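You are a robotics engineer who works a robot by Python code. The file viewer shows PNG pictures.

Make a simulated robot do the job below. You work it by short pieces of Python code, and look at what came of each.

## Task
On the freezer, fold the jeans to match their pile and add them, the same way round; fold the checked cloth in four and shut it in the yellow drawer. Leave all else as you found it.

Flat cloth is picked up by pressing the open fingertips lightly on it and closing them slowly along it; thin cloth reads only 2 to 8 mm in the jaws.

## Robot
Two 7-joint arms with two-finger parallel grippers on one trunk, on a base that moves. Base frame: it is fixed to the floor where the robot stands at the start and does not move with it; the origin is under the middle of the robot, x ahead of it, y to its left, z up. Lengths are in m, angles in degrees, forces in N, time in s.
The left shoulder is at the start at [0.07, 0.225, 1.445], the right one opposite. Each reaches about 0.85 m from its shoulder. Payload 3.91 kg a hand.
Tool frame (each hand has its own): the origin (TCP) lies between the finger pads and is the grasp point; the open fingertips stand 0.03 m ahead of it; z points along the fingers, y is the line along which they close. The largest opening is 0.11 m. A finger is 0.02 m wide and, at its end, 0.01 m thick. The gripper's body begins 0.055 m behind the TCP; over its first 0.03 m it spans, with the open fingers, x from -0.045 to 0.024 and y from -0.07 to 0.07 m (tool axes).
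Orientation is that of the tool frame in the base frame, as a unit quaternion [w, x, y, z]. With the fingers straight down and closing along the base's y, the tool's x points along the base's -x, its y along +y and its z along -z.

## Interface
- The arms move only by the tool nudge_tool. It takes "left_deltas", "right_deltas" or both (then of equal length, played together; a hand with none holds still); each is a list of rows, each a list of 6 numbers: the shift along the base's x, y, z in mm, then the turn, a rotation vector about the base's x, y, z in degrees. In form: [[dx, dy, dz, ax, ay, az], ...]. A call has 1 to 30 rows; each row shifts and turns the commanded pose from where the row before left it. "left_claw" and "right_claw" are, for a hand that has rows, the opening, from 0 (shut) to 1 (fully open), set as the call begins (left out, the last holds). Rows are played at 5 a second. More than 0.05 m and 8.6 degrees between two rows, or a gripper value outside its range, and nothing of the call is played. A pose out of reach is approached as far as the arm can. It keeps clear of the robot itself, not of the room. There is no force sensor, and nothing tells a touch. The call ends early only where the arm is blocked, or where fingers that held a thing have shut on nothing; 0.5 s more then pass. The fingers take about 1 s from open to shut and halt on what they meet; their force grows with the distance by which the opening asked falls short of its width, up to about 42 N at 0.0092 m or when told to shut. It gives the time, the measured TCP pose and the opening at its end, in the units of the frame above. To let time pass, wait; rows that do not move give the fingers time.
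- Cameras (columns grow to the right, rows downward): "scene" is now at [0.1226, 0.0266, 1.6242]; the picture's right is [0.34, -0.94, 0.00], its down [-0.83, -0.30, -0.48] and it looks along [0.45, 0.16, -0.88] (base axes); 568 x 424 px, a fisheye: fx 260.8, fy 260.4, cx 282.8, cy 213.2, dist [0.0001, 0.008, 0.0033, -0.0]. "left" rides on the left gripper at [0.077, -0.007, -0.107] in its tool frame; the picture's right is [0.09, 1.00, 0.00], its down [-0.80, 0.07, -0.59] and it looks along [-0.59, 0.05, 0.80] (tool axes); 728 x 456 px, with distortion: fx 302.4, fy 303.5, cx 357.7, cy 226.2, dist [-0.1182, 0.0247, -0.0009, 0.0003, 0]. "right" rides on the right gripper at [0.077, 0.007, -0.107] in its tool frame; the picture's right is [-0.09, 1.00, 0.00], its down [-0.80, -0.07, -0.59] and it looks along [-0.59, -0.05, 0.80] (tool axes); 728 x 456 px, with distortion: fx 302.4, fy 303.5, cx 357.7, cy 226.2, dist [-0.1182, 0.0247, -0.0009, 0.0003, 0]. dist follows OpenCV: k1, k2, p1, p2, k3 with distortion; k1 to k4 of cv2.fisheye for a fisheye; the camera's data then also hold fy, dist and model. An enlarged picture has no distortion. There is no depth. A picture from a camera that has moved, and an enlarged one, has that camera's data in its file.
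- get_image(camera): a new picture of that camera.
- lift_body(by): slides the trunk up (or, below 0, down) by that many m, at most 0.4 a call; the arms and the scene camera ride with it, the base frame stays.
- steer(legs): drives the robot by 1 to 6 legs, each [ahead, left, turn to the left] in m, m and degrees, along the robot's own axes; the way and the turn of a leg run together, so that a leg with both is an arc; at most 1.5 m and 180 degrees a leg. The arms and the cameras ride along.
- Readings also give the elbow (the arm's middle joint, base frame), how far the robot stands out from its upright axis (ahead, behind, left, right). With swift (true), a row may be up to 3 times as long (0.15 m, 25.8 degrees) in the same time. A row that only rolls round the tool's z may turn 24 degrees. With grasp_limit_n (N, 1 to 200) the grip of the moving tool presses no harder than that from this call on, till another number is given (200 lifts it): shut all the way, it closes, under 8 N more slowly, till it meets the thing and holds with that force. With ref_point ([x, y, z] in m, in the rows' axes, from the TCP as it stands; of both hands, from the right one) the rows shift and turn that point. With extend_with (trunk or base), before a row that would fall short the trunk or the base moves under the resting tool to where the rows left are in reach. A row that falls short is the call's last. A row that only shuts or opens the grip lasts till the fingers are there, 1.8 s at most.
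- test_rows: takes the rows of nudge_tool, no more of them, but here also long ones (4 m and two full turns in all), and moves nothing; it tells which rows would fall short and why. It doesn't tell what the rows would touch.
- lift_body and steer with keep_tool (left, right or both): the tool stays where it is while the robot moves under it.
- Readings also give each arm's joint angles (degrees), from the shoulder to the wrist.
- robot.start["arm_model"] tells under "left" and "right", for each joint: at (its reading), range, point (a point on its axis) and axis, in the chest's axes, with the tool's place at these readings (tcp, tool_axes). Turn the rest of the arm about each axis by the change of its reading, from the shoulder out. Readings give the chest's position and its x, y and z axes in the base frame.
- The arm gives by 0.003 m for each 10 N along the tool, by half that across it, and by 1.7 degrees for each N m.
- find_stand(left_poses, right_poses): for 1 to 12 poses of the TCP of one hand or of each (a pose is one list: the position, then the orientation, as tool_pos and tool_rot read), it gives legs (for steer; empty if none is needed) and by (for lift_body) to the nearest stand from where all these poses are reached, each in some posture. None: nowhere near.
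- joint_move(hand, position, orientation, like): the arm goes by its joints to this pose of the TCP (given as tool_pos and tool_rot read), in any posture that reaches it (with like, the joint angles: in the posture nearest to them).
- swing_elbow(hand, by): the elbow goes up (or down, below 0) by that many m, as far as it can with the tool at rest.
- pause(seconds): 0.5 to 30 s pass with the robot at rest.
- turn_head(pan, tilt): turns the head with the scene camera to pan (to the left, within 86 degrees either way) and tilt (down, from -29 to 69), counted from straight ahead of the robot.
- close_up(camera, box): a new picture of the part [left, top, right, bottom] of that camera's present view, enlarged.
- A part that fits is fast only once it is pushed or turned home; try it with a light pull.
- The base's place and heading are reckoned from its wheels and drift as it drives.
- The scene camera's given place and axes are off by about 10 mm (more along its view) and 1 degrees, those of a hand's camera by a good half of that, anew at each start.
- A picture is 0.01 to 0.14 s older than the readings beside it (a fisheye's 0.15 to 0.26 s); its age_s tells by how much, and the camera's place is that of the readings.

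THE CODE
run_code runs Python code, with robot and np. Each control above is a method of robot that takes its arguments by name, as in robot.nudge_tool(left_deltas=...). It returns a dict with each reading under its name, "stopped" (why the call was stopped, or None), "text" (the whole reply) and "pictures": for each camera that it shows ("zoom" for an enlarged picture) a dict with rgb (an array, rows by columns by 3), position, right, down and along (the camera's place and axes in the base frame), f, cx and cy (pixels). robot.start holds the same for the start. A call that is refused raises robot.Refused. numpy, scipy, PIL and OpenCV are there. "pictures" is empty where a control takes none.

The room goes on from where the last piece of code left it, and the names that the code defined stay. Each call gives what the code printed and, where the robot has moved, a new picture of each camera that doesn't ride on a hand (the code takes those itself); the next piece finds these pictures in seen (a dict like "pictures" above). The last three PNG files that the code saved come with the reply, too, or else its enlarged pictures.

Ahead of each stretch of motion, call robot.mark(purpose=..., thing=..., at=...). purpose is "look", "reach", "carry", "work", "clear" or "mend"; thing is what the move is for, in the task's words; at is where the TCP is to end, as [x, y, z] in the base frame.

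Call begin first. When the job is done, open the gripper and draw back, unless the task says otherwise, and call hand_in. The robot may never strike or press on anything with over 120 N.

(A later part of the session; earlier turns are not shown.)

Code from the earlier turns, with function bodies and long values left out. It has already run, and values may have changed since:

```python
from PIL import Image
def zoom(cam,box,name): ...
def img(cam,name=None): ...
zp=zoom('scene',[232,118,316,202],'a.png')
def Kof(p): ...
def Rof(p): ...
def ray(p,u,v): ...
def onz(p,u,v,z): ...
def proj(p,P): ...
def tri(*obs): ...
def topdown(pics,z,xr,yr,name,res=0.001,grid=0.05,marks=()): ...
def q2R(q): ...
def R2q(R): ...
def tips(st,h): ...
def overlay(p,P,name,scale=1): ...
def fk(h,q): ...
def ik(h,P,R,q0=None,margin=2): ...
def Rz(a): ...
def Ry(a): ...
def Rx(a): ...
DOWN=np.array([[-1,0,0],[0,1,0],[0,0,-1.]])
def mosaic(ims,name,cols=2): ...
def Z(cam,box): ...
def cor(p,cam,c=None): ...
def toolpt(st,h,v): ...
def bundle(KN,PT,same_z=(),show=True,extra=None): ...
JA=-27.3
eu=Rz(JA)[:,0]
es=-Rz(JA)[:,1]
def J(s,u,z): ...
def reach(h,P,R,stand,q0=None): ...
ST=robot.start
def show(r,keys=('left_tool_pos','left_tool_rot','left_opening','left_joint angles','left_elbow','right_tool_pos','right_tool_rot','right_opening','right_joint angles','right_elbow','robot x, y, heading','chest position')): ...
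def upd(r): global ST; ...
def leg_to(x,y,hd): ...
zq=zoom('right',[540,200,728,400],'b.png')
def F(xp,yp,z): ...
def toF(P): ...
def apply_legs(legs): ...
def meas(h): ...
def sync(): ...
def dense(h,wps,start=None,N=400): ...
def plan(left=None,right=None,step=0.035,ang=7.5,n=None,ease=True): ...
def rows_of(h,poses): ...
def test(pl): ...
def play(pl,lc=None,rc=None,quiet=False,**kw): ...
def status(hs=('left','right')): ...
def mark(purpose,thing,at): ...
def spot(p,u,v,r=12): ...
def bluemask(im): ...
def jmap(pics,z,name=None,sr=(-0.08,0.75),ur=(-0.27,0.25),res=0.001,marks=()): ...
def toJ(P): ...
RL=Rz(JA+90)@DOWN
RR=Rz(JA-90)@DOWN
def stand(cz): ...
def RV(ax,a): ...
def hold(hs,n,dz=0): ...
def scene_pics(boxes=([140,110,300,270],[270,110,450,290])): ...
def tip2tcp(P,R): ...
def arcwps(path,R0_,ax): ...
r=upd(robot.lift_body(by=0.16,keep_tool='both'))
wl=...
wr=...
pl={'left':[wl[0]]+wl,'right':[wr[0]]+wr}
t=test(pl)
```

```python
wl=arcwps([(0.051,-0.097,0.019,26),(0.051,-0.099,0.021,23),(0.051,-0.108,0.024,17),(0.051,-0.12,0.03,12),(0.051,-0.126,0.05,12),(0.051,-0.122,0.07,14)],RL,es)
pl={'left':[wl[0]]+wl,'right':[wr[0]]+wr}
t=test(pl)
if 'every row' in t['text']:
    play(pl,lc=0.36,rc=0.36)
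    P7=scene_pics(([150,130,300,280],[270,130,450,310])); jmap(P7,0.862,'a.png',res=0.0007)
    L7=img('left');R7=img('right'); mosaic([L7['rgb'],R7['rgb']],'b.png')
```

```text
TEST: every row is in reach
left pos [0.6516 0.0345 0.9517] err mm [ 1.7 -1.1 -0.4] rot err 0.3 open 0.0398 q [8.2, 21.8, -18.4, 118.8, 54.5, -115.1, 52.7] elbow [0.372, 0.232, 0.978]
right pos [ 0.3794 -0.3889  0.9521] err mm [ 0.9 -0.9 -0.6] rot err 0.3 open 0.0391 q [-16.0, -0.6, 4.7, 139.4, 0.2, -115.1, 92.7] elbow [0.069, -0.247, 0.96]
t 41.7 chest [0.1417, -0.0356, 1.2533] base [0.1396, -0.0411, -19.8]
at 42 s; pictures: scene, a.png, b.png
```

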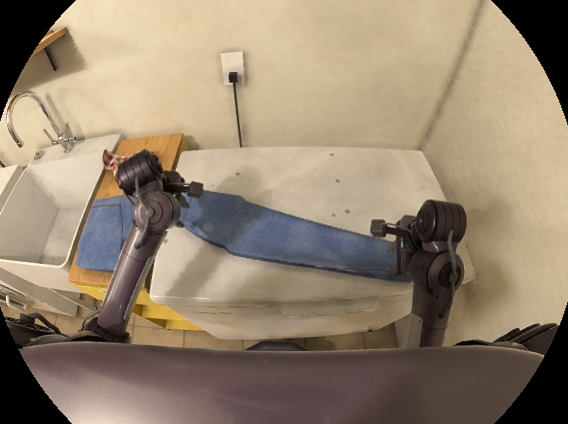

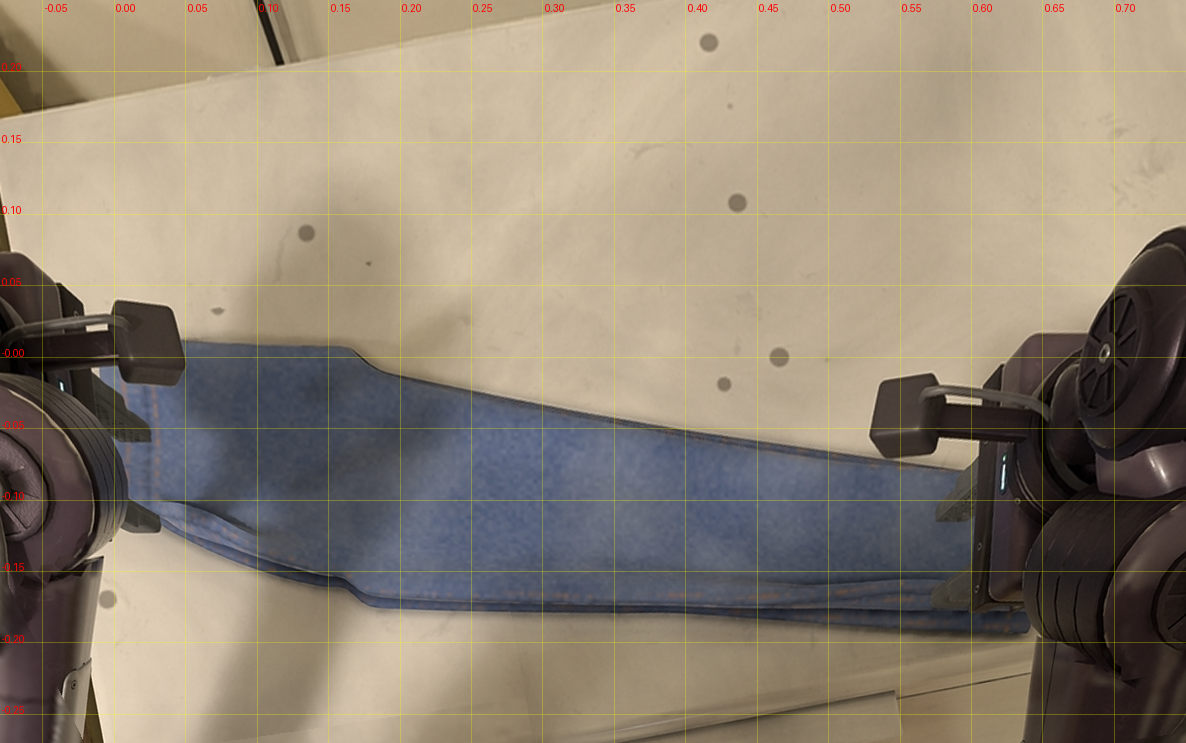

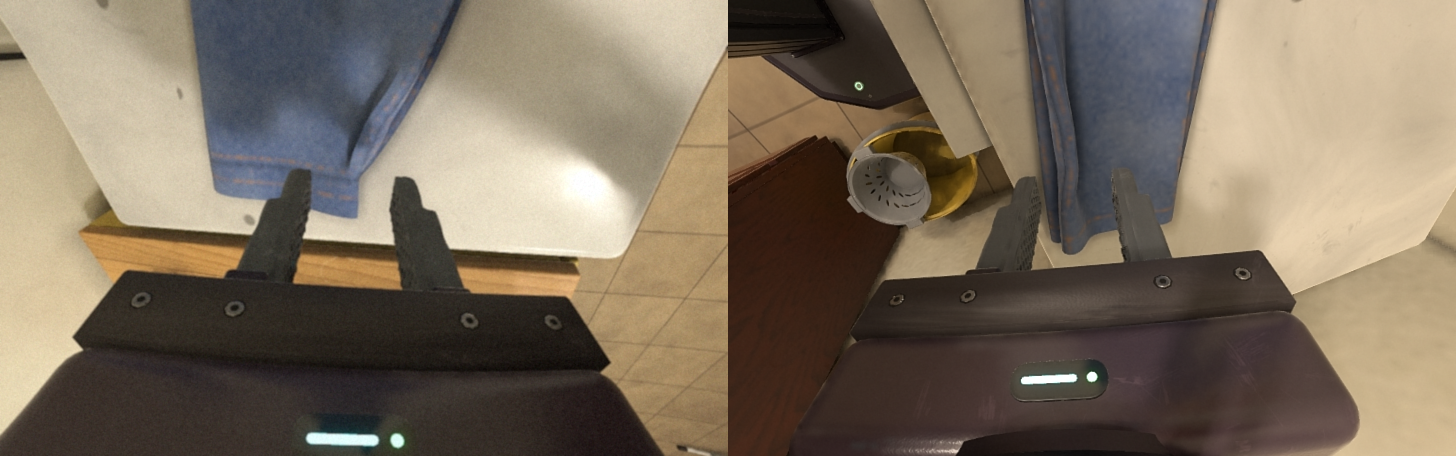

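```python
pz=cor(Z('scene',[60,180,160,290]),'scene'); Image.fromarray(pz['rgb']).save('a.png')
zlw=Z('left',[180,60,460,240]); zrw=Z('right',[260,90,520,270]); mosaic([zlw['rgb'],zrw['rgb']],'b.png')
mosaic([topdown([cor(zp,'scene')],0.895,(0.5,0.9),(0.1,0.45),None,res=0.0007),topdown([pz],0.895,(0.5,0.9),(0.1,0.45),None,res=0.0007),topdown([cor(zq,'right')],0.895,(0.5,0.9),(0.1,0.45),None,res=0.0007)],'c.png',cols=3)
```

```text
at 42 s; pictures: a.png, b.png, c.png
```

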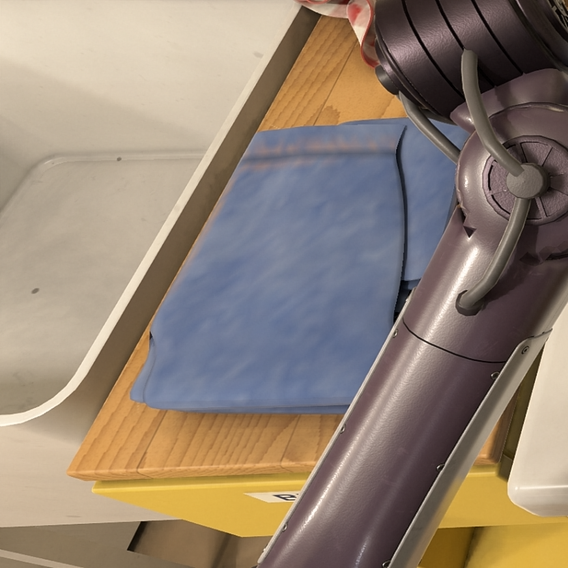

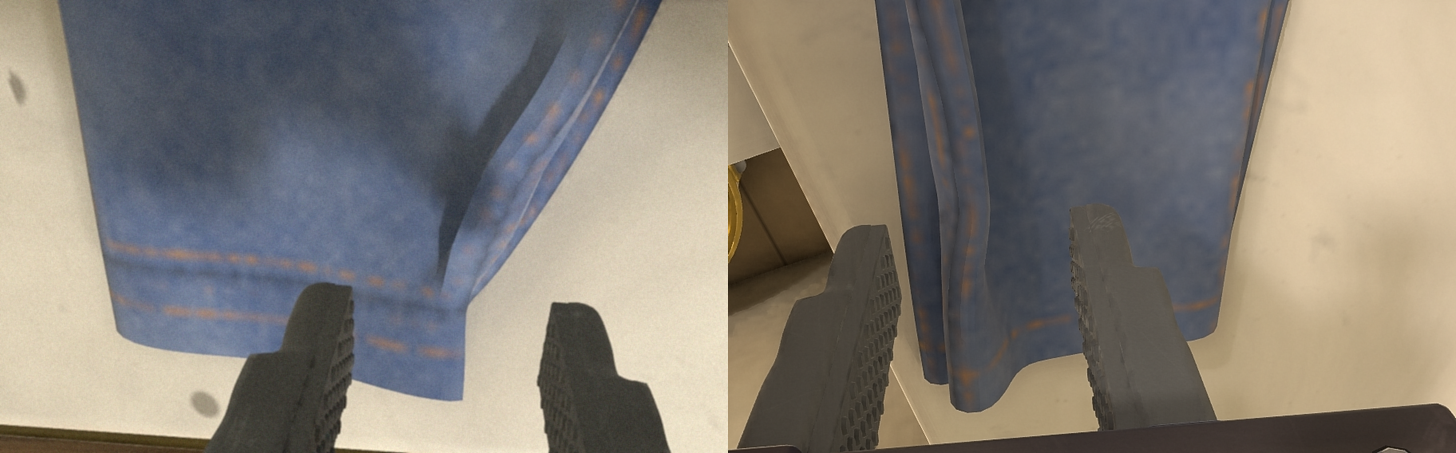

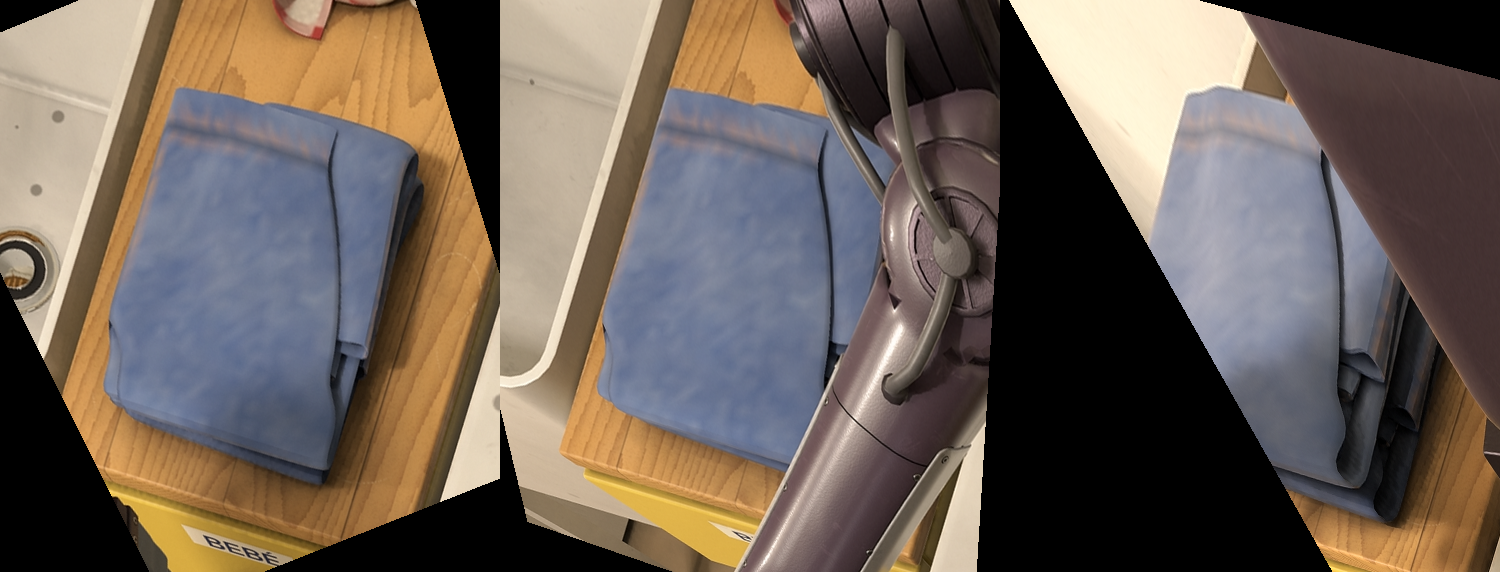

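```python
zlwc=cor(zlw,'left'); zrwc=cor(zrw,'right')
print('waist',[toJ(onz(zlwc,u,v,0.862)).round(3) for u,v in ((118,333),(230,356),(380,385),(463,400))])
print('hem',[toJ(onz(zrwc,u-728,v,0.86)).round(3) for u,v in ((925,380),(1040,358),(1200,340),(1217,328))])
r=upd(robot.lift_body(by=0.11,keep_tool='both')); print(r['text'][-300:]); status(); sync()
RD=Rz(JA)@DOWN
print((RV(eu,10)@RD)[:,2], es)
```

```text
waist [array([-0.008,  0.014]), array([-0.008, -0.03 ]), array([-0.007, -0.084]), array([-0.007, -0.113])]
hem [array([ 0.634, -0.193]), array([ 0.633, -0.15 ]), array([ 0.638, -0.089]), array([ 0.634, -0.083])]
-0.229, 1.082]
trunk travel left (down, up): [-0.859, 0.081]
robot x, y, heading: [0.1396, -0.0411, -19.8]
stands out: [0.5, 0.26, 0.3, 0.3]
chest position: [0.1413, -0.0358, 1.3627]
chest axes: [[0.9404, -0.3401, -0.0022], [0.3401, 0.9404, 0.0001], [0.002, -0.0008, 1.0]]
head pan, tilt: [0.0, 56.0]
left pos [0.6507 0.035  0.9506] err mm [ 0.8 -0.6 -1.5] rot err 0.3 open 0.0398 q [-0.4, 3.6, -9.9, 106.9, 60.2, -93.0, 33.0] elbow [0.303, 0.161, 1.063]
right pos [ 0.3796 -0.3886  0.9512] err mm [ 1.1 -0.6 -1.5] rot err 0.3 open 0.0391 q [-24.7, -1.3, 4.3, 127.2, -0.1, -94.2, 93.2] elbow [0.029, -0.229, 1.082]
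t 44.0 chest [0.1413, -0.0358, 1.3627] base [0.1396, -0.0411, -19.8]
[ 0.07964366  0.15430676 -0.98480775] [-0.45864955 -0.88861723 -0.        ]
at 44 s; pictures: scene
```

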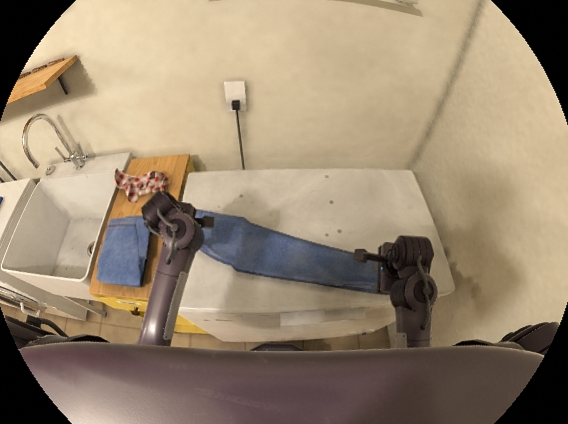

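```python
UP=np.array([0,0,1.])
def edge_pose(Pin,o,w,th,Rbase):
    ax=np.cross(UP,o); R=RV(ax,th)@Rbase      # fingers lean in, the outer finger is lower
    c=np.cos(np.radians(th))*o-np.sin(np.radians(th))*UP
    assert R[:,2]@o<=1e-6 or th<0
    return tip2tcp(Pin+c*w/2,R),R
PinR=J(0.591,-0.133,0.857); PinL=J(0.044,-0.052,0.857)
hR=edge_pose(PinR+0.028*UP,es,0.055,10,RD); hL=edge_pose(PinL+0.028*UP,-es,0.06,9,RD)
pl=plan(left=[(hL[0]+0.025*UP-0.02*eu,Rz(20)@hL[1]),hL],right=[(hR[0]+0.025*UP,Rz(-20)@hR[1]),hR],ang=8.3)
t=test(pl)
if 'every row' in t['text']:
    mark('reach','jeans',hR[0]-0.028*UP)
    play(pl,lc=0.06/0.11,rc=0.055/0.11)
    L8=img('left');R8=img('right'); mosaic([L8['rgb'],R8['rgb']],'b.png')
    mosaic([jmap([cor(L8,'left')],0.858,sr=(-0.08,0.2),ur=(-0.22,0.06),res=0.0005),jmap([cor(R8,'right')],0.858,sr=(0.45,0.73),ur=(-0.26,0.02),res=0.0005)],'a.png')
```

```text
TEST: left hand would fall short: row 9 (row 9: the arm would meet the robot's body; short by 0.005 m and 8.0 degrees; another posture of the arm reaches the last pose; with extend_with the robot looks for a place from which the rows are in reach)
right hand would fall short: row 7, 8, 9, 10, 11, 12 (row 7: the arm would meet the robot's body; short by 0.008 m and 8.0 degrees; another posture of the arm reaches the last pose; with extend_with the robot looks for a place from which the rows are in reach)
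at 44 s; pictures: scene
```

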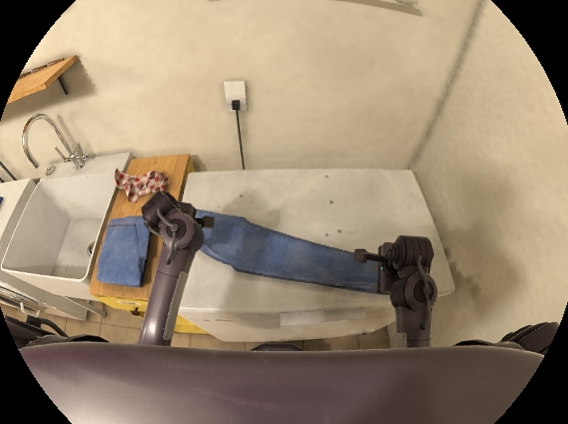

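```python
def ok(pl,v=True):
    r=robot.test_rows(**{h+'_deltas':rows_of(h,ps[:30]) for h,ps in pl.items()})
    if v: print('TEST:',r['text'][:420])
    return 'every row' in r['text']
def myik(h,P,R,cz=None,q0=None):
    cp=np.array(ST['chest position'],float); B=Rz(ST['robot x, y, heading'][2])
    if cz is not None: cp[2]=cz
    q,e1,e2=ik(h,B.T@(P-cp),B.T@R,ST[h+'_joint angles'] if q0 is None else q0); return q,e1,e2,(B@fk(h,q)[2][3]+cp).round(3)
print(myik('left',*hL)); print(myik('right',*hR))
ok(plan(left=[hL],ang=8.3)); ok(plan(right=[hR],ang=8.3))
for t_out in (8,15):
    ok(plan(left=[(hL[0],RV(es,t_out)@hL[1])],ang=8.3)); ok(plan(right=[(hR[0],RV(es,t_out)@hR[1])],ang=8.3))
```

```text
(array([ 20.9,  -2.6,  12.6,  74.6,  13.1, -97.7, -31.2]), 0.0, 0.0, array([0.394, 0.101, 1.09 ]))
(array([   2.4,  -18.1,   42.3,  105.8,  -31.9, -103.2,   -3.5]), 0.0, 0.0, array([ 0.18 , -0.205,  1.075]))
TEST: left hand would fall short: row 9 (row 9: the arm would meet the robot's body; short by 0.005 m and 5.0 degrees; another posture of the arm reaches the last pose; with extend_with the robot looks for a place from which the rows are in reach)
TEST: right hand would fall short: row 7, 8, 9, 10, 11, 12 (row 7: the arm would meet the robot's body; short by 0.005 m and 5.0 degrees; another posture of the arm reaches the last pose; with extend_with the robot looks for a place from which the rows are in reach)
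TEST: every row is in reach
TEST: every row is in reach
TEST: every row is in reach
TEST: right hand would fall short: row 8, 9, 10, 11, 12, 13 (row 8: the arm would meet the robot's body; short by 0.008 m and 8.0 degrees; another posture of the arm reaches the last pose; with extend_with the robot looks for a place from which the rows are in reach)
at 44 s; pictures: scene
```

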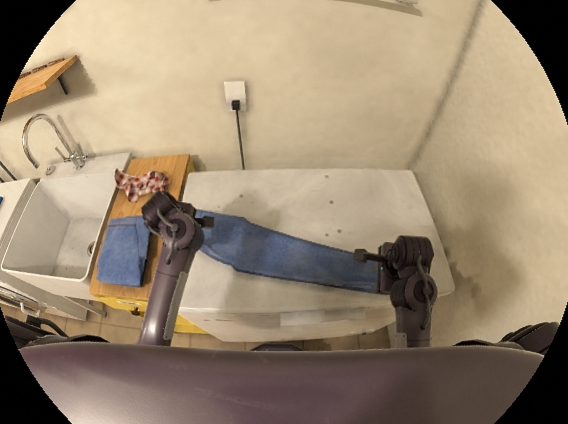

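```python
RD8=RV(es,8)@RD
hR=edge_pose(PinR+0.028*UP,es,0.055,10,RD8); hL=edge_pose(PinL+0.028*UP,-es,0.06,9,RD8)
pl=plan(left=[(hL[0]+0.025*UP-0.025*eu,Rz(30)@hL[1]),hL],right=[(hR[0]+0.025*UP-0.01*eu-0.02*es,Rz(-30)@hR[1]),hR],ang=8.3)
if ok(pl):
    mark('reach','jeans',hR[0]-0.028*UP)
    play(pl,lc=0.06/0.11,rc=0.055/0.11)
    L8=img('left');R8=img('right'); mosaic([L8['rgb'],R8['rgb']],'b.png')
    mosaic([jmap([cor(L8,'left')],0.858,sr=(-0.08,0.2),ur=(-0.22,0.06),res=0.0005),jmap([cor(R8,'right')],0.858,sr=(0.45,0.73),ur=(-0.26,0.02),res=0.0005)],'a.png')
```

```text
TEST: every row is in reach
left pos [0.7344 0.038  0.9105] err mm [ 0.6 -0.8  0.9] rot err 0.4 open 0.0598 q [15.6, -6.9, 17.1, 83.2, 10.9, -92.5, -33.2] elbow [0.363, 0.091, 1.082]
right pos [ 0.3805 -0.4697  0.9107] err mm [ 0.1 -0.5  1.2] rot err 0.3 open 0.0552 q [-7.2, -10.6, 20.7, 110.1, 44.9, -96.2, -58.8] elbow [0.127, -0.218, 1.068]
t 48.2 chest [0.1426, -0.0362, 1.3638] base [0.1396, -0.041, -19.8]
at 48 s; pictures: scene, b.png, a.png
```

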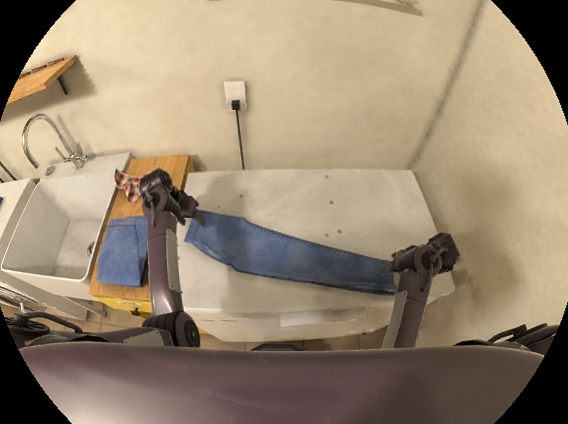

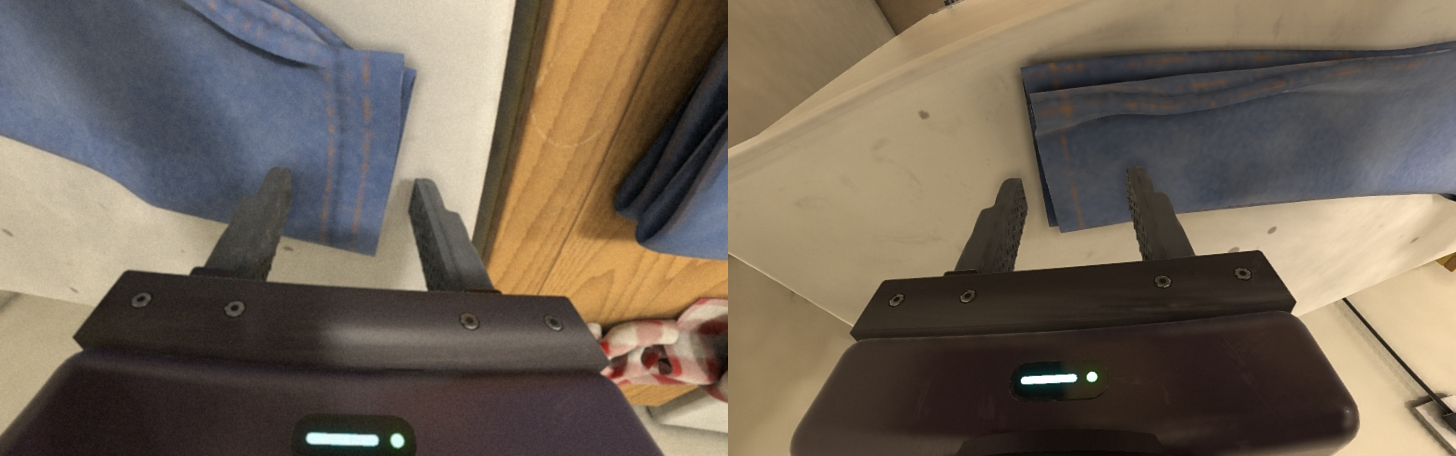

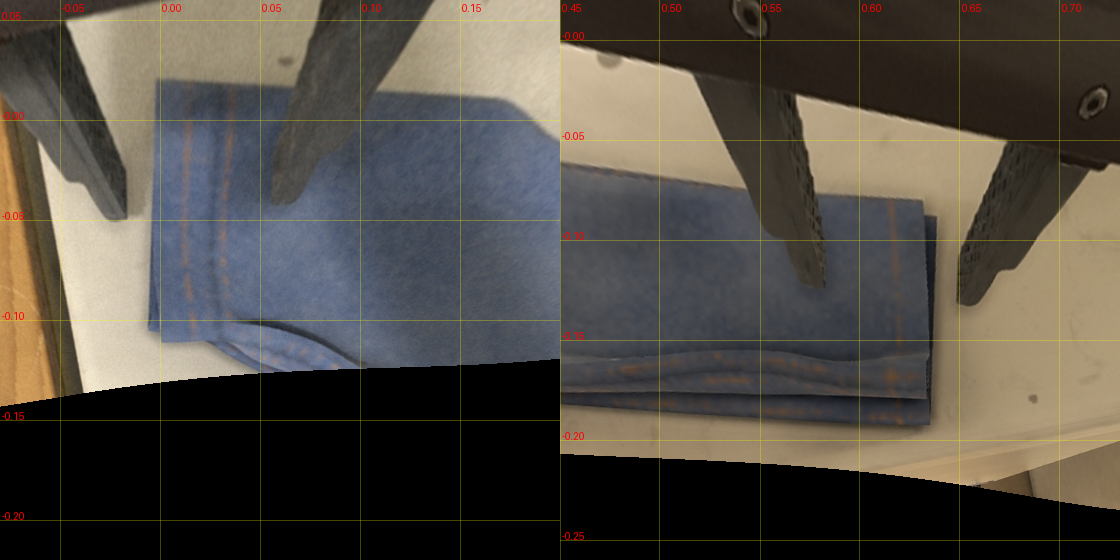

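```python
PinR=J(0.587,-0.131,0.859); PinL=J(0.051,-0.048,0.859)
pl={'left':[edge_pose(PinL+dz*UP,-es,0.06,9,RD8) for dz in(0.015,0.006,0.002,0)],'right':[edge_pose(PinR+dz*UP,es,0.055,10,RD8) for dz in(0.015,0.006,0.002,0)]}
play(pl)
def fing(name='a.png',box=[200,110,520,310]): mosaic([Z('left',box)['rgb'],Z('right',box)['rgb']],name)
fing()
```

```text
left pos [0.7344 0.0302 0.8872] err mm [ 0.2 -0.5  3.6] rot err 0.4 open 0.0596 q [15.8, -7.4, 17.0, 79.2, 10.8, -88.1, -32.8] elbow [0.363, 0.088, 1.082]
right pos [ 0.3841 -0.4664  0.8866] err mm [0.  0.2 3.1] rot err 0.3 open 0.055 q [-2.8, -10.7, 19.4, 102.9, 66.9, -92.3, -79.1] elbow [0.149, -0.226, 1.067]
t 50.1 chest [0.141, -0.0355, 1.3639] base [0.1396, -0.041, -19.8]
at 50 s; pictures: scene, a.png
```

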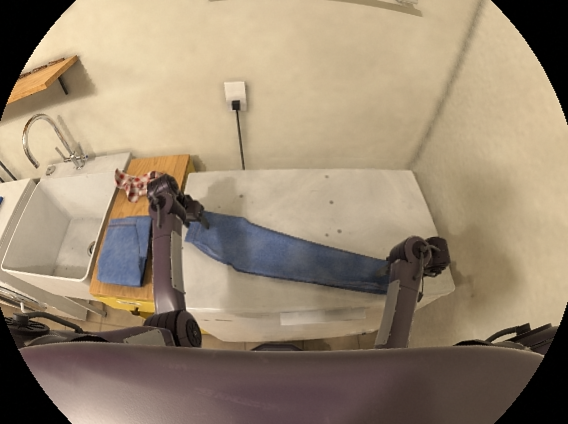

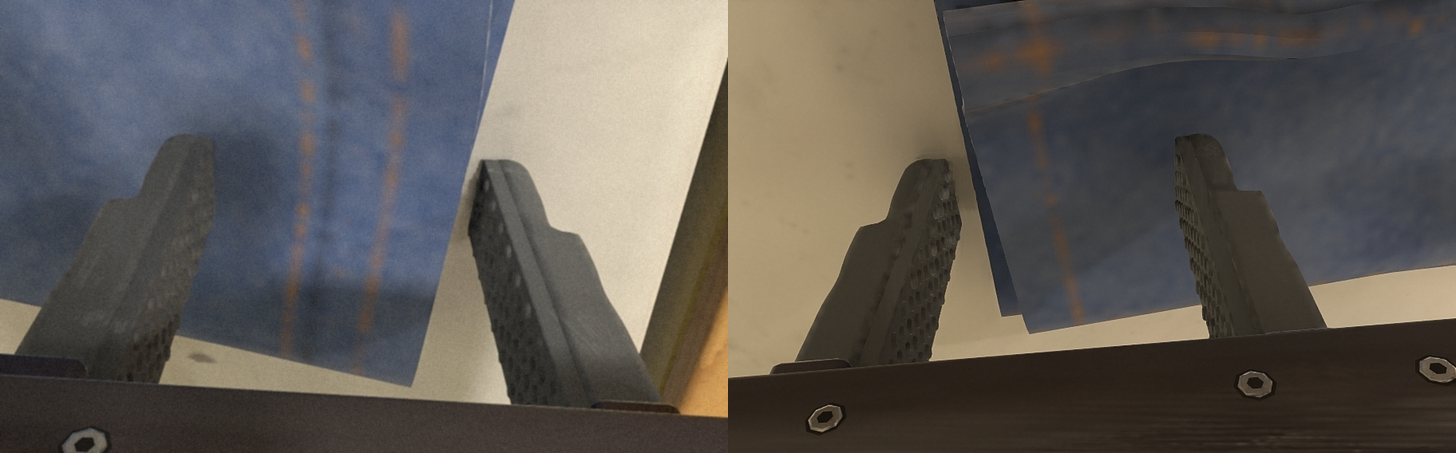

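```python
ZT=0.850
PinR=J(0.587,-0.131,0.8555); PinL=J(0.051,-0.048,0.8555)
mark('work','jeans',edge_pose(PinR,es,0.01,14,RD8)[0])
play({'left':[edge_pose(PinL,-es,0.06,4.7,RD8)],'right':[edge_pose(PinR,es,0.055,5,RD8)]})
fr=np.array([0.13,0.27,0.41,0.55,0.69,0.83,0.93,1.0])
def closing(Pin,o,w0,w1,hs,Rb,thmax=15):
    out=[]
    for f in fr:
        w=w0+(w1-w0)*f; th=min(thmax,np.degrees(np.arcsin(min(1,hs/w)))); out.append(edge_pose(Pin,o,w,th,Rb))
    return out
pl={'left':closing(PinL,-es,0.06,0.01,0.005,RD8),'right':closing(PinR,es,0.055,0.01,0.005,RD8)}
if ok(pl):
    play(pl,lc=0,rc=0,grasp_limit_n=7)
fing()
```

```text
left pos [0.7338 0.0286 0.8845] err mm [ 0.5 -0.4  1.9] rot err 0.4 open 0.0598 q [13.8, -5.0, 11.2, 80.2, 12.7, -86.2, -29.9] elbow [0.358, 0.101, 1.078]
right pos [ 0.3848 -0.4647  0.884 ] err mm [-0.3 -0.1  1.3] rot err 0.3 open 0.0552 q [-4.7, -9.9, 15.0, 103.7, 68.2, -87.6, -77.0] elbow [0.139, -0.225, 1.067]
t 50.8 chest [0.1419, -0.0356, 1.3636] base [0.1396, -0.0411, -19.8]
TEST: every row is in reach
left pos [0.725  0.0142 0.8873] err mm [0.8 2.8 4.4] rot err 0.8 open 0.0345 q [17.0, -10.1, 25.7, 78.3, -16.1, -89.8, -12.8] elbow [0.364, 0.076, 1.085]
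right pos [ 0.3911 -0.4501  0.886 ] err mm [-2.  -1.   3.1] rot err 0.9 open 0.0308 q [-0.8, -9.7, 18.3, 100.2, 78.1, -96.5, -88.1] elbow [0.157, -0.233, 1.067]
t 54.1 chest [0.14, -0.0344, 1.3636] base [0.1396, -0.041, -19.8]
at 56 s; pictures: scene, a.png
```

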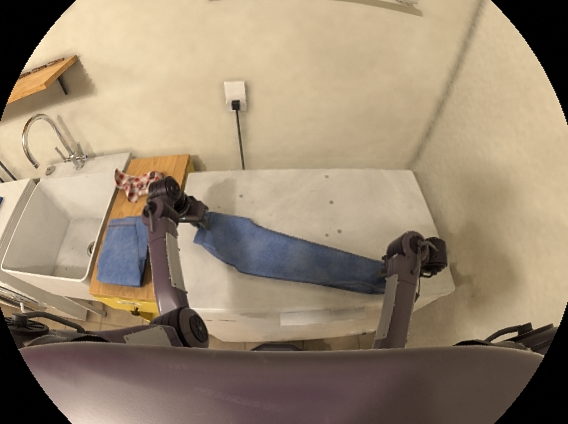

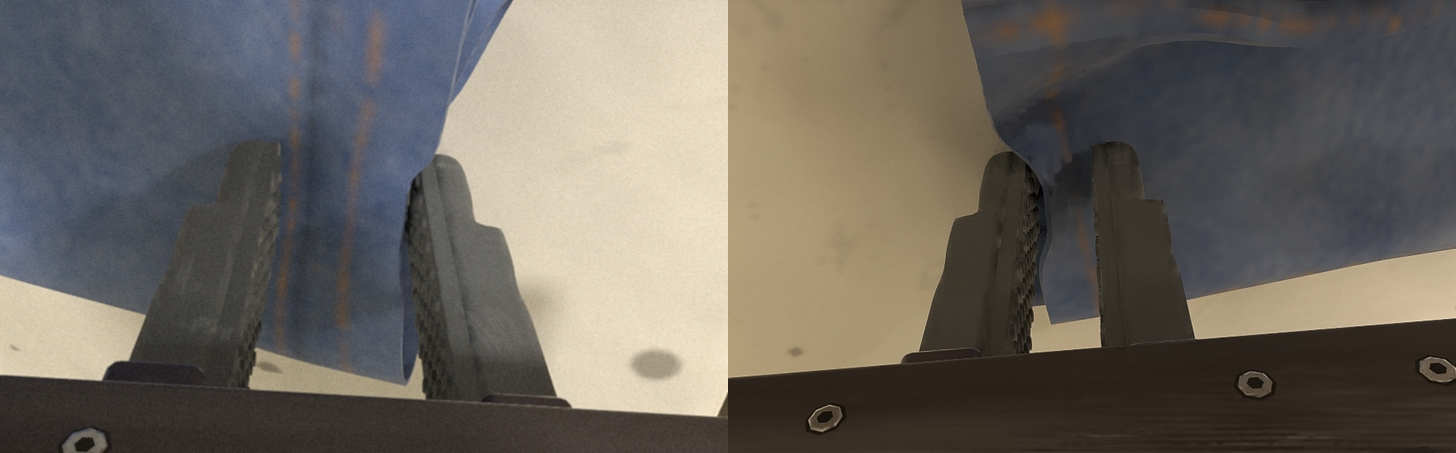

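```python
P9=scene_pics(([150,150,300,300],[270,150,450,330])); jmap(P9,0.858,'a.png',res=0.0007,ur=(-0.27,0.1))
L9=img('left');R9=img('right'); mosaic([L9['rgb'],R9['rgb']],'b.png')
r=upd(robot.pause(seconds=0.5)); status()
```

```text
left pos [0.7246 0.0115 0.8856] err mm [0.4 0.1 2.7] rot err 0.1 open 0.0129 q [17.1, -10.8, 26.7, 78.3, -16.4, -89.8, -13.3] elbow [0.363, 0.073, 1.086]
right pos [ 0.3935 -0.4493  0.8854] err mm [ 0.4 -0.2  2.5] rot err 0.1 open 0.0069 q [-0.6, -10.1, 18.8, 100.2, 77.7, -97.0, -88.5] elbow [0.159, -0.232, 1.067]
t 56.2 chest [0.1417, -0.0359, 1.3635] base [0.1396, -0.0411, -19.8]
at 56 s; pictures: scene, a.png, b.png
```

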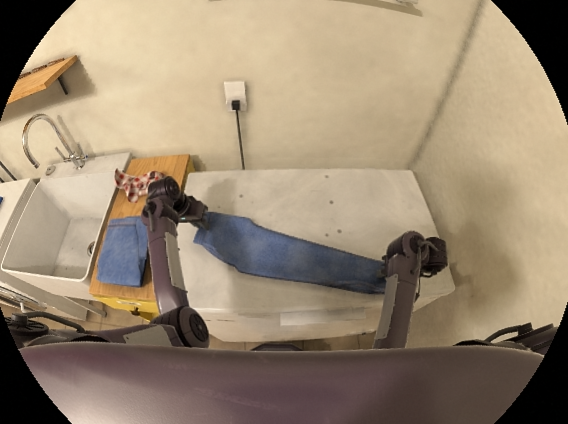

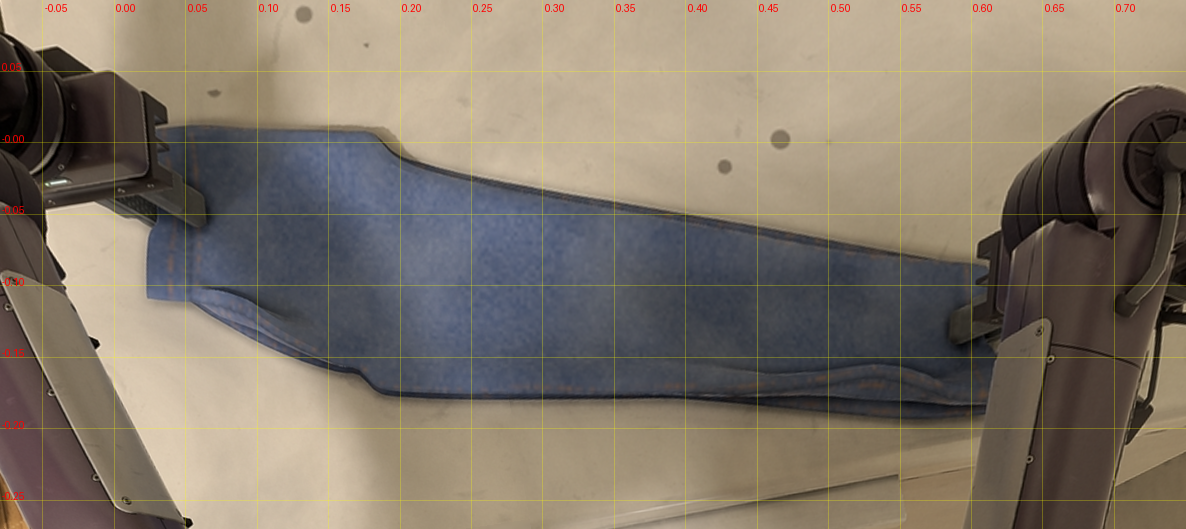

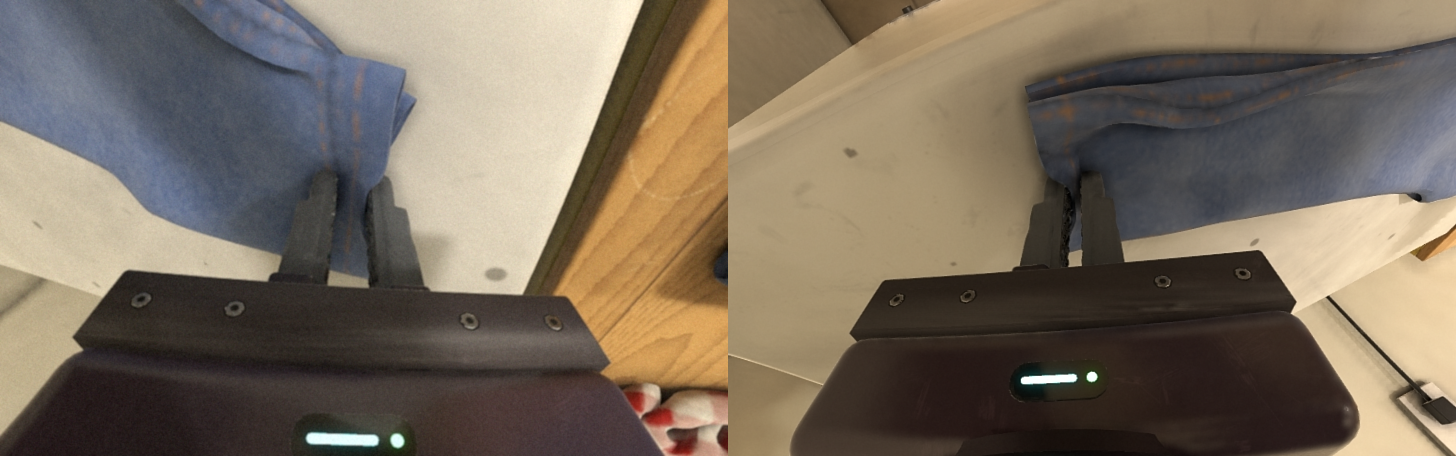

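```python
fing('a.png',[270,120,450,290])
zoom('scene',[175,190,235,250],'b.png'); zoom('scene',[360,245,420,305],'c.png')
```

```text
at 56 s; pictures: a.png, b.png, c.png
```

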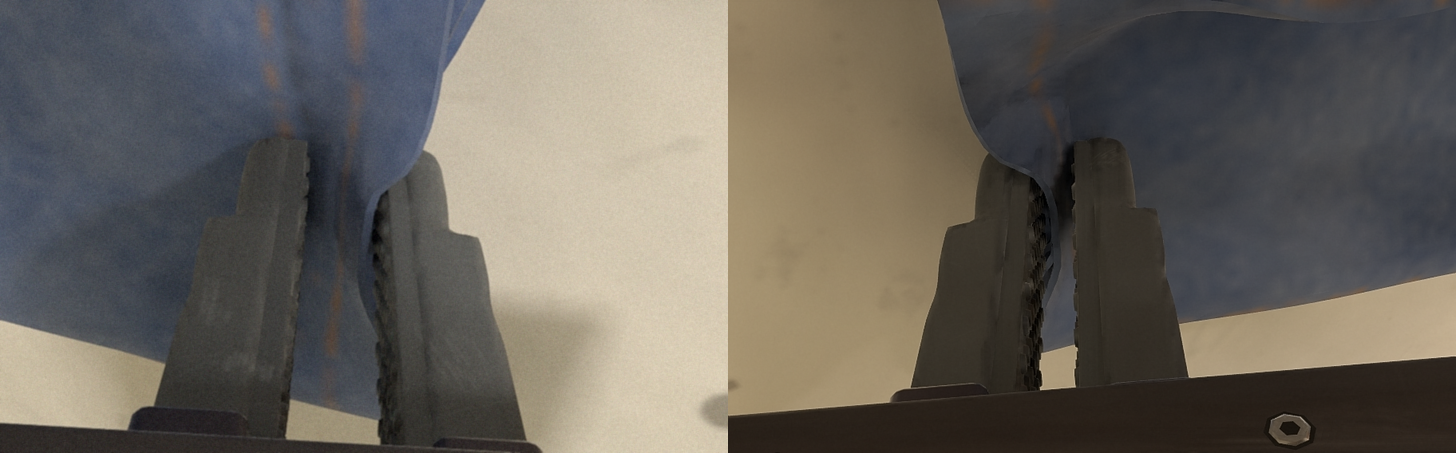

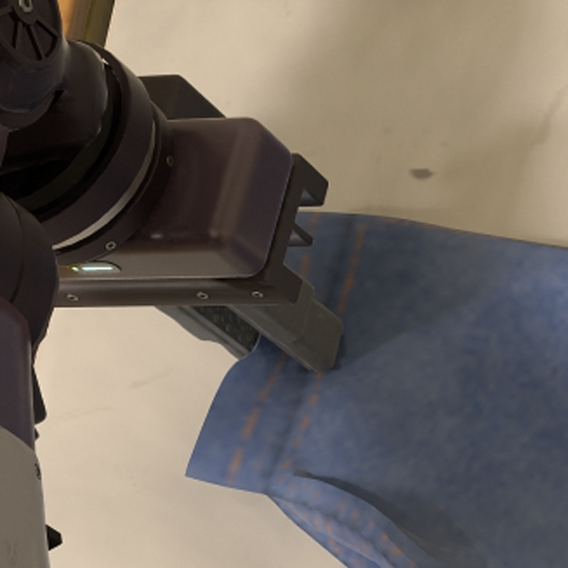

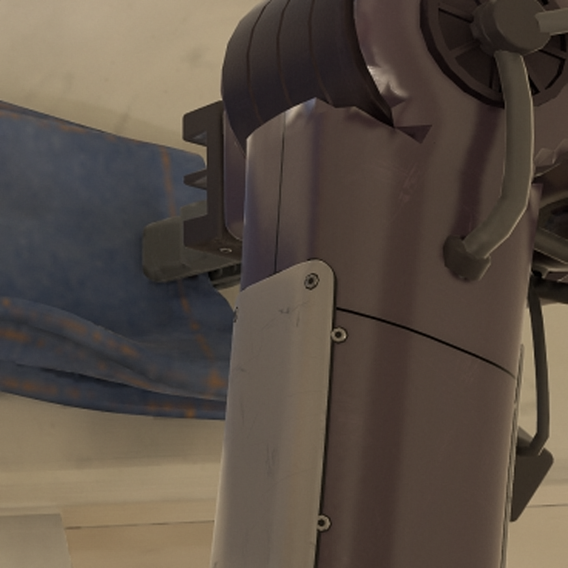

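```python
def tp(s,u,z,R): return (tip2tcp(J(s,u,z),R),R)
RLw=RV(eu,-15)@RD8; RRh=RV(eu,15)@RD8
pl={'left':[tp(0.046,-0.048,0.858,RLw),tp(0.046,-0.048,0.859,RLw),tp(0.041,-0.048,0.862,RLw),tp(0.032,-0.048,0.864,RLw),tp(0.025,-0.048,0.864,RLw),tp(0.024,-0.048,0.864,RLw)],
    'right':[tp(0.592,-0.131,0.858,RRh),tp(0.592,-0.131,0.859,RRh),tp(0.597,-0.131,0.865,RRh),tp(0.606,-0.132,0.874,RRh),tp(0.611,-0.132,0.885,RRh),tp(0.609,-0.132,0.895,RRh)]}
if ok(pl):
    play(pl,lc=0,rc=0,grasp_limit_n=25)
    P9=scene_pics(([150,150,300,300],[270,150,450,330])); jmap(P9,0.858,'a.png',res=0.0007,ur=(-0.27,0.1))
    L9=img('left');R9=img('right'); mosaic([L9['rgb'],R9['rgb']],'b.png')
```

```text
TEST: every row is in reach
left pos [0.7345 0.0308 0.8941] err mm [ 0.2 -0.3  1.4] rot err 0.2 open 0.0053 q [19.0, -9.8, 29.5, 78.0, -17.1, -91.8, -15.1] elbow [0.373, 0.076, 1.088]
right pos [ 0.3841 -0.464   0.9251] err mm [-0.2 -0.1  1.4] rot err 0.2 open 0.0044 q [-5.6, -3.7, 15.7, 108.6, 65.5, -105.1, -71.7] elbow [0.123, -0.254, 1.063]
t 57.8 chest [0.1423, -0.0364, 1.3635] base [0.1396, -0.0411, -19.8]
at 58 s; pictures: scene, a.png, b.png
```

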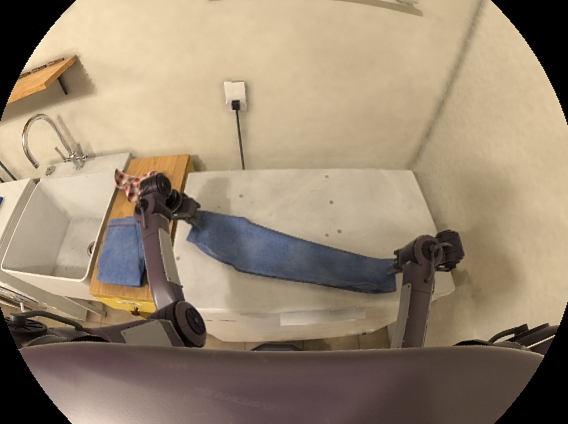

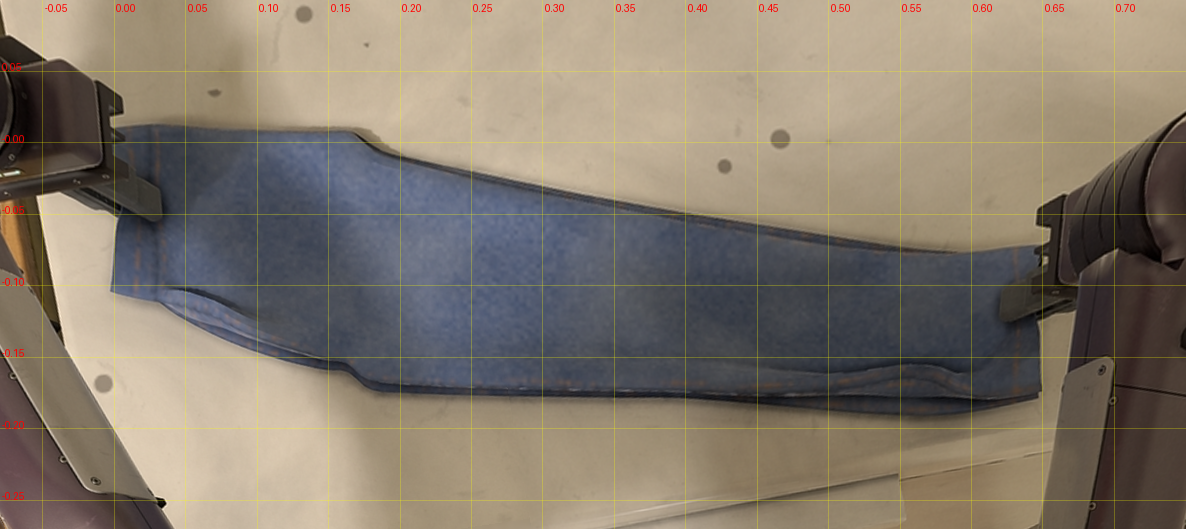

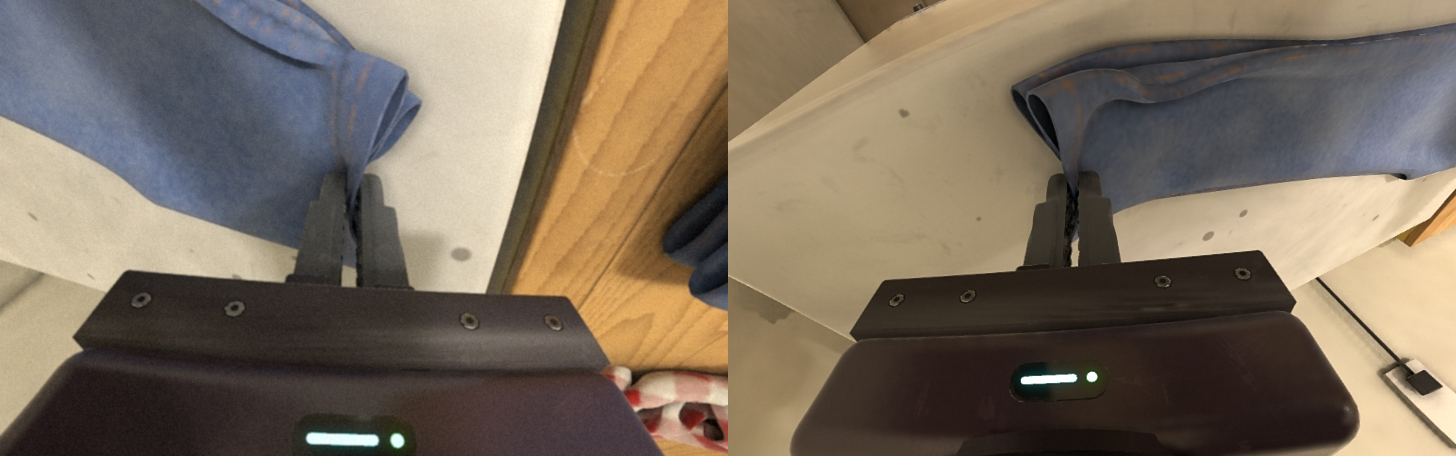

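```python
def hemR(t,out=8): return RV(eu,t)@RV(es,out)@RD
path=[(0.578,-0.131,0.945,8,12),(0.522,-0.13,0.978,-4,15),(0.47,-0.129,0.982,-15,15),(0.42,-0.128,0.963,-25,12),(0.383,-0.127,0.926,-33,8),(0.363,-0.126,0.895,-38,5),(0.357,-0.126,0.878,-40,3)]
pl=plan(right=[tp(s,u,z,hemR(t,o)) for s,u,z,t,o in path],step=0.028)
if ok(pl):
    mark('work','jeans',pl['right'][-1][0])
    play(pl)
    P9=scene_pics(([150,150,300,300],[270,150,450,330])); jmap(P9,0.866,'a.png',res=0.0007,ur=(-0.27,0.1))
    R9=img('right','b.png')
```

```text
TEST: right hand would fall short: row 3, 4, 5, 6, 7, 8, 9, 10, 11 (row 3: the arm would meet the robot's body; short by 0.009 m and 1.0 degrees; the last pose is in reach with the trunk moved by 0.05 m; with extend_with the robot looks for a place from which the rows are in reach)
at 58 s; pictures: scene
```

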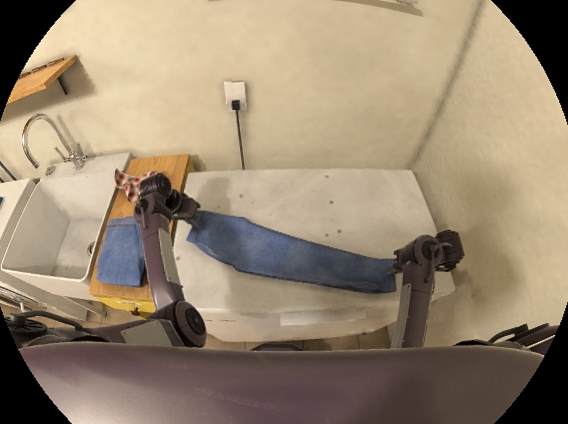

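```python
for outs,dz in (((18,22,22,18,12,8,6),0),((20,26,26,22,16,10,8),0),((18,22,22,18,12,8,6),-0.02)):
    path2=[(s,u,z+(dz if z>0.94 else 0),t,o) for (s,u,z,t,_),o in zip(path,outs)]
    pl=plan(right=[tp(s,u,z,hemR(t,o)) for s,u,z,t,o in path2],step=0.028); ok(pl)
for cz in (1.363,1.444):
    q=ST['right_joint angles']
    for s,u,z,t,o in path:
        r_=myik('right',*tp(s,u,z,hemR(t,o)),cz=cz,q0=q); q=r_[0]; print(cz,r_)
```

```text
TEST: right hand would fall short: row 10, 11, 12, 13 (row 10: joint 6 at its end (1 is at the shoulder); short by 0.014 m and 3.0 degrees; the last pose is in reach with the trunk moved by 0.05 m; with extend_with the robot looks for a place from which the rows are in reach)
TEST: right hand would fall short: row 11, 12, 13 (row 11: joint 6 at its end (1 is at the shoulder); short by 0.021 m and 4.0 degrees; the last pose is in reach with the trunk moved by 0.05 m; with extend_with the robot looks for a place from which the rows are in reach)
TEST: right hand would fall short: row 11, 12 (row 11: joint 6 at its end (1 is at the shoulder); short by 0.021 m and 5.0 degrees; the last pose is in reach with the trunk moved by 0.05 m; with extend_with the robot looks for a place from which the rows are in reach)
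1.363 (array([ -11.7,    6.9,   -1.3,  120.7,   65.6, -103. ,  -51.9]), 0.0, 0.0, array([ 0.078, -0.292,  1.067]))
1.363 (array([  -4.5,   31.9,  -31.1,  127.2,   55.5, -103.1,   -8.3]), 0.0, 0.0, array([ 0.075, -0.412,  1.102]))
1.363 (array([  16.1,   36. ,  -55. ,  122. ,   38.5, -111.7,   22.6]), 0.0, 0.0, array([ 0.149, -0.453,  1.124]))
1.363 (array([  14. ,   21.5,  -48.8,  110.8,    0. , -113. ,   49.6]), 8.2, 3.9, array([ 0.173, -0.39 ,  1.09 ]))
1.363 (array([  20.8,   13.3,  -56.7,   94. ,    0. , -113. ,   53.8]), 15.0, 6.2, array([ 0.219, -0.361,  1.091]))
1.363 (array([  24.6,    5.2,  -59.7,   78.4,    0. , -113. ,   55.8]), 16.2, 5.2, array([ 0.251, -0.327,  1.095]))
1.363 (array([  26.2,    0.8,  -59.9,   69.6,    0. , -113. ,   56.3]), 14.6, 3.8, array([ 0.266, -0.308,  1.099]))
1.444 (array([ -6.4, -19. ,  16.8, 108.8,  61.4, -83.4, -74.4]), 0.0, 0.0, array([ 0.148, -0.181,  1.158]))
1.444 (array([ -9.6, -21. ,  -3.4, 112.6,  82. , -63.6, -81.4]), 3.1, 1.5, array([ 0.14 , -0.161,  1.165]))
1.444 (array([-12.1, -21. , -17.7, 107. ,  82. , -47.9, -70.5]), 10.0, 5.3, array([ 0.129, -0.152,  1.168]))
1.444 (array([ -8.8, -21. , -25.2,  92.8,  82. , -40. , -59.7]), 19.9, 10.7, array([ 0.144, -0.155,  1.168]))
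1.444 (array([  1.1, -21. , -28.9,  70.8,  82. , -42.3, -46.5]), 29.8, 14.0, array([ 0.189, -0.17 ,  1.168]))
1.444 (array([  30.6,  -17.6,  -76.6,   29.5,   82. , -101.7,  -12.9]), 0.0, 0.0, array([ 0.303, -0.219,  1.206]))
1.444 (array([ 29.8, -21. , -68.4,  23.9,  65. , -94.7,   1.5]), 0.0, 0.0, array([ 0.304, -0.203,  1.211]))
at 58 s; pictures: scene
```

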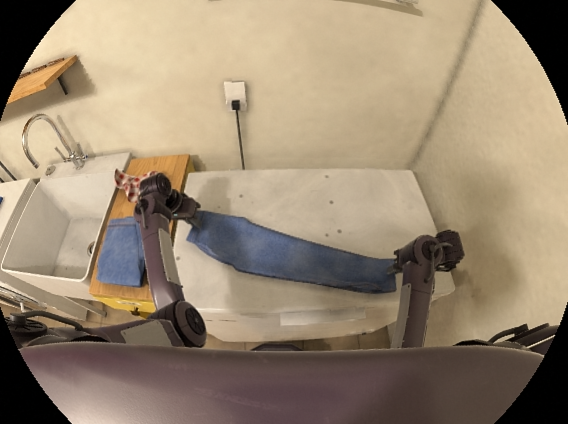

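```python
r=upd(robot.lift_body(by=0.08,keep_tool='both')); print(r['stopped']); status(); sync()
done=False
for outs,tend in (((12,15,15,13,10,8,8),-30),((14,18,18,16,13,10,10),-25),((16,22,22,20,16,13,12),-20)):
    ts=[9,-1,0.33*tend,0.6*tend,0.82*tend,0.95*tend,tend]
    path2=[(s,u,z,t,o) for (s,u,z,_,_),t,o in zip(path,ts,outs)]
    pl=plan(right=[tp(s,u,z,hemR(t,o)) for s,u,z,t,o in path2],step=0.028)
    if ok(pl): done=True; break
if done:
    mark('work','jeans',pl['right'][-1][0])
    play(pl); print(path2[-1])
    P9=scene_pics(([150,150,300,300],[270,150,450,330])); jmap(P9,0.866,'a.png',res=0.0007,ur=(-0.27,0.1))
    R9=img('right','b.png')
```

```text
None
left pos [0.735  0.0309 0.8939] err mm [ 0.7 -0.2  1.2] rot err 0.2 open 0.0053 q [18.8, -8.3, 29.6, 73.5, -19.6, -87.7, -13.1] elbow [0.376, 0.083, 1.112]
right pos [ 0.3842 -0.4641  0.9244] err mm [-0.1 -0.2  0.7] rot err 0.2 open 0.0044 q [-3.1, -9.8, 21.2, 104.7, 63.4, -99.4, -76.6] elbow [0.145, -0.23, 1.091]
t 59.0 chest [0.1427, -0.0363, 1.3882] base [0.1396, -0.041, -19.8]
TEST: right hand would fall short: row 5 (row 5: the arm would meet the robot's body; short by 0.028 m and 4.0 degrees; another posture of the arm reaches the last pose; with extend_with the robot looks for a place from which the rows are in reach)
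TEST: right hand would fall short: row 6 (row 6: the arm would meet the robot's body; short by 0.008 m and 1.0 degrees; another posture of the arm reaches the last pose; with extend_with the robot looks for a place from which the rows are in reach)
TEST: every row is in reach
right pos [ 0.5116 -0.2252  0.9056] err mm [0.1 0.8 0. ] rot err 0.1 open 0.0041 q [22.9, 12.1, -70.7, 85.8, 43.5, -101.8, 26.8] elbow [0.227, -0.353, 1.118]
t 62.3 chest [0.1433, -0.0359, 1.389] base [0.1396, -0.0411, -19.8]
(0.357, -0.126, 0.878, -20, 12)
at 62 s; pictures: scene, a.png, b.png
```

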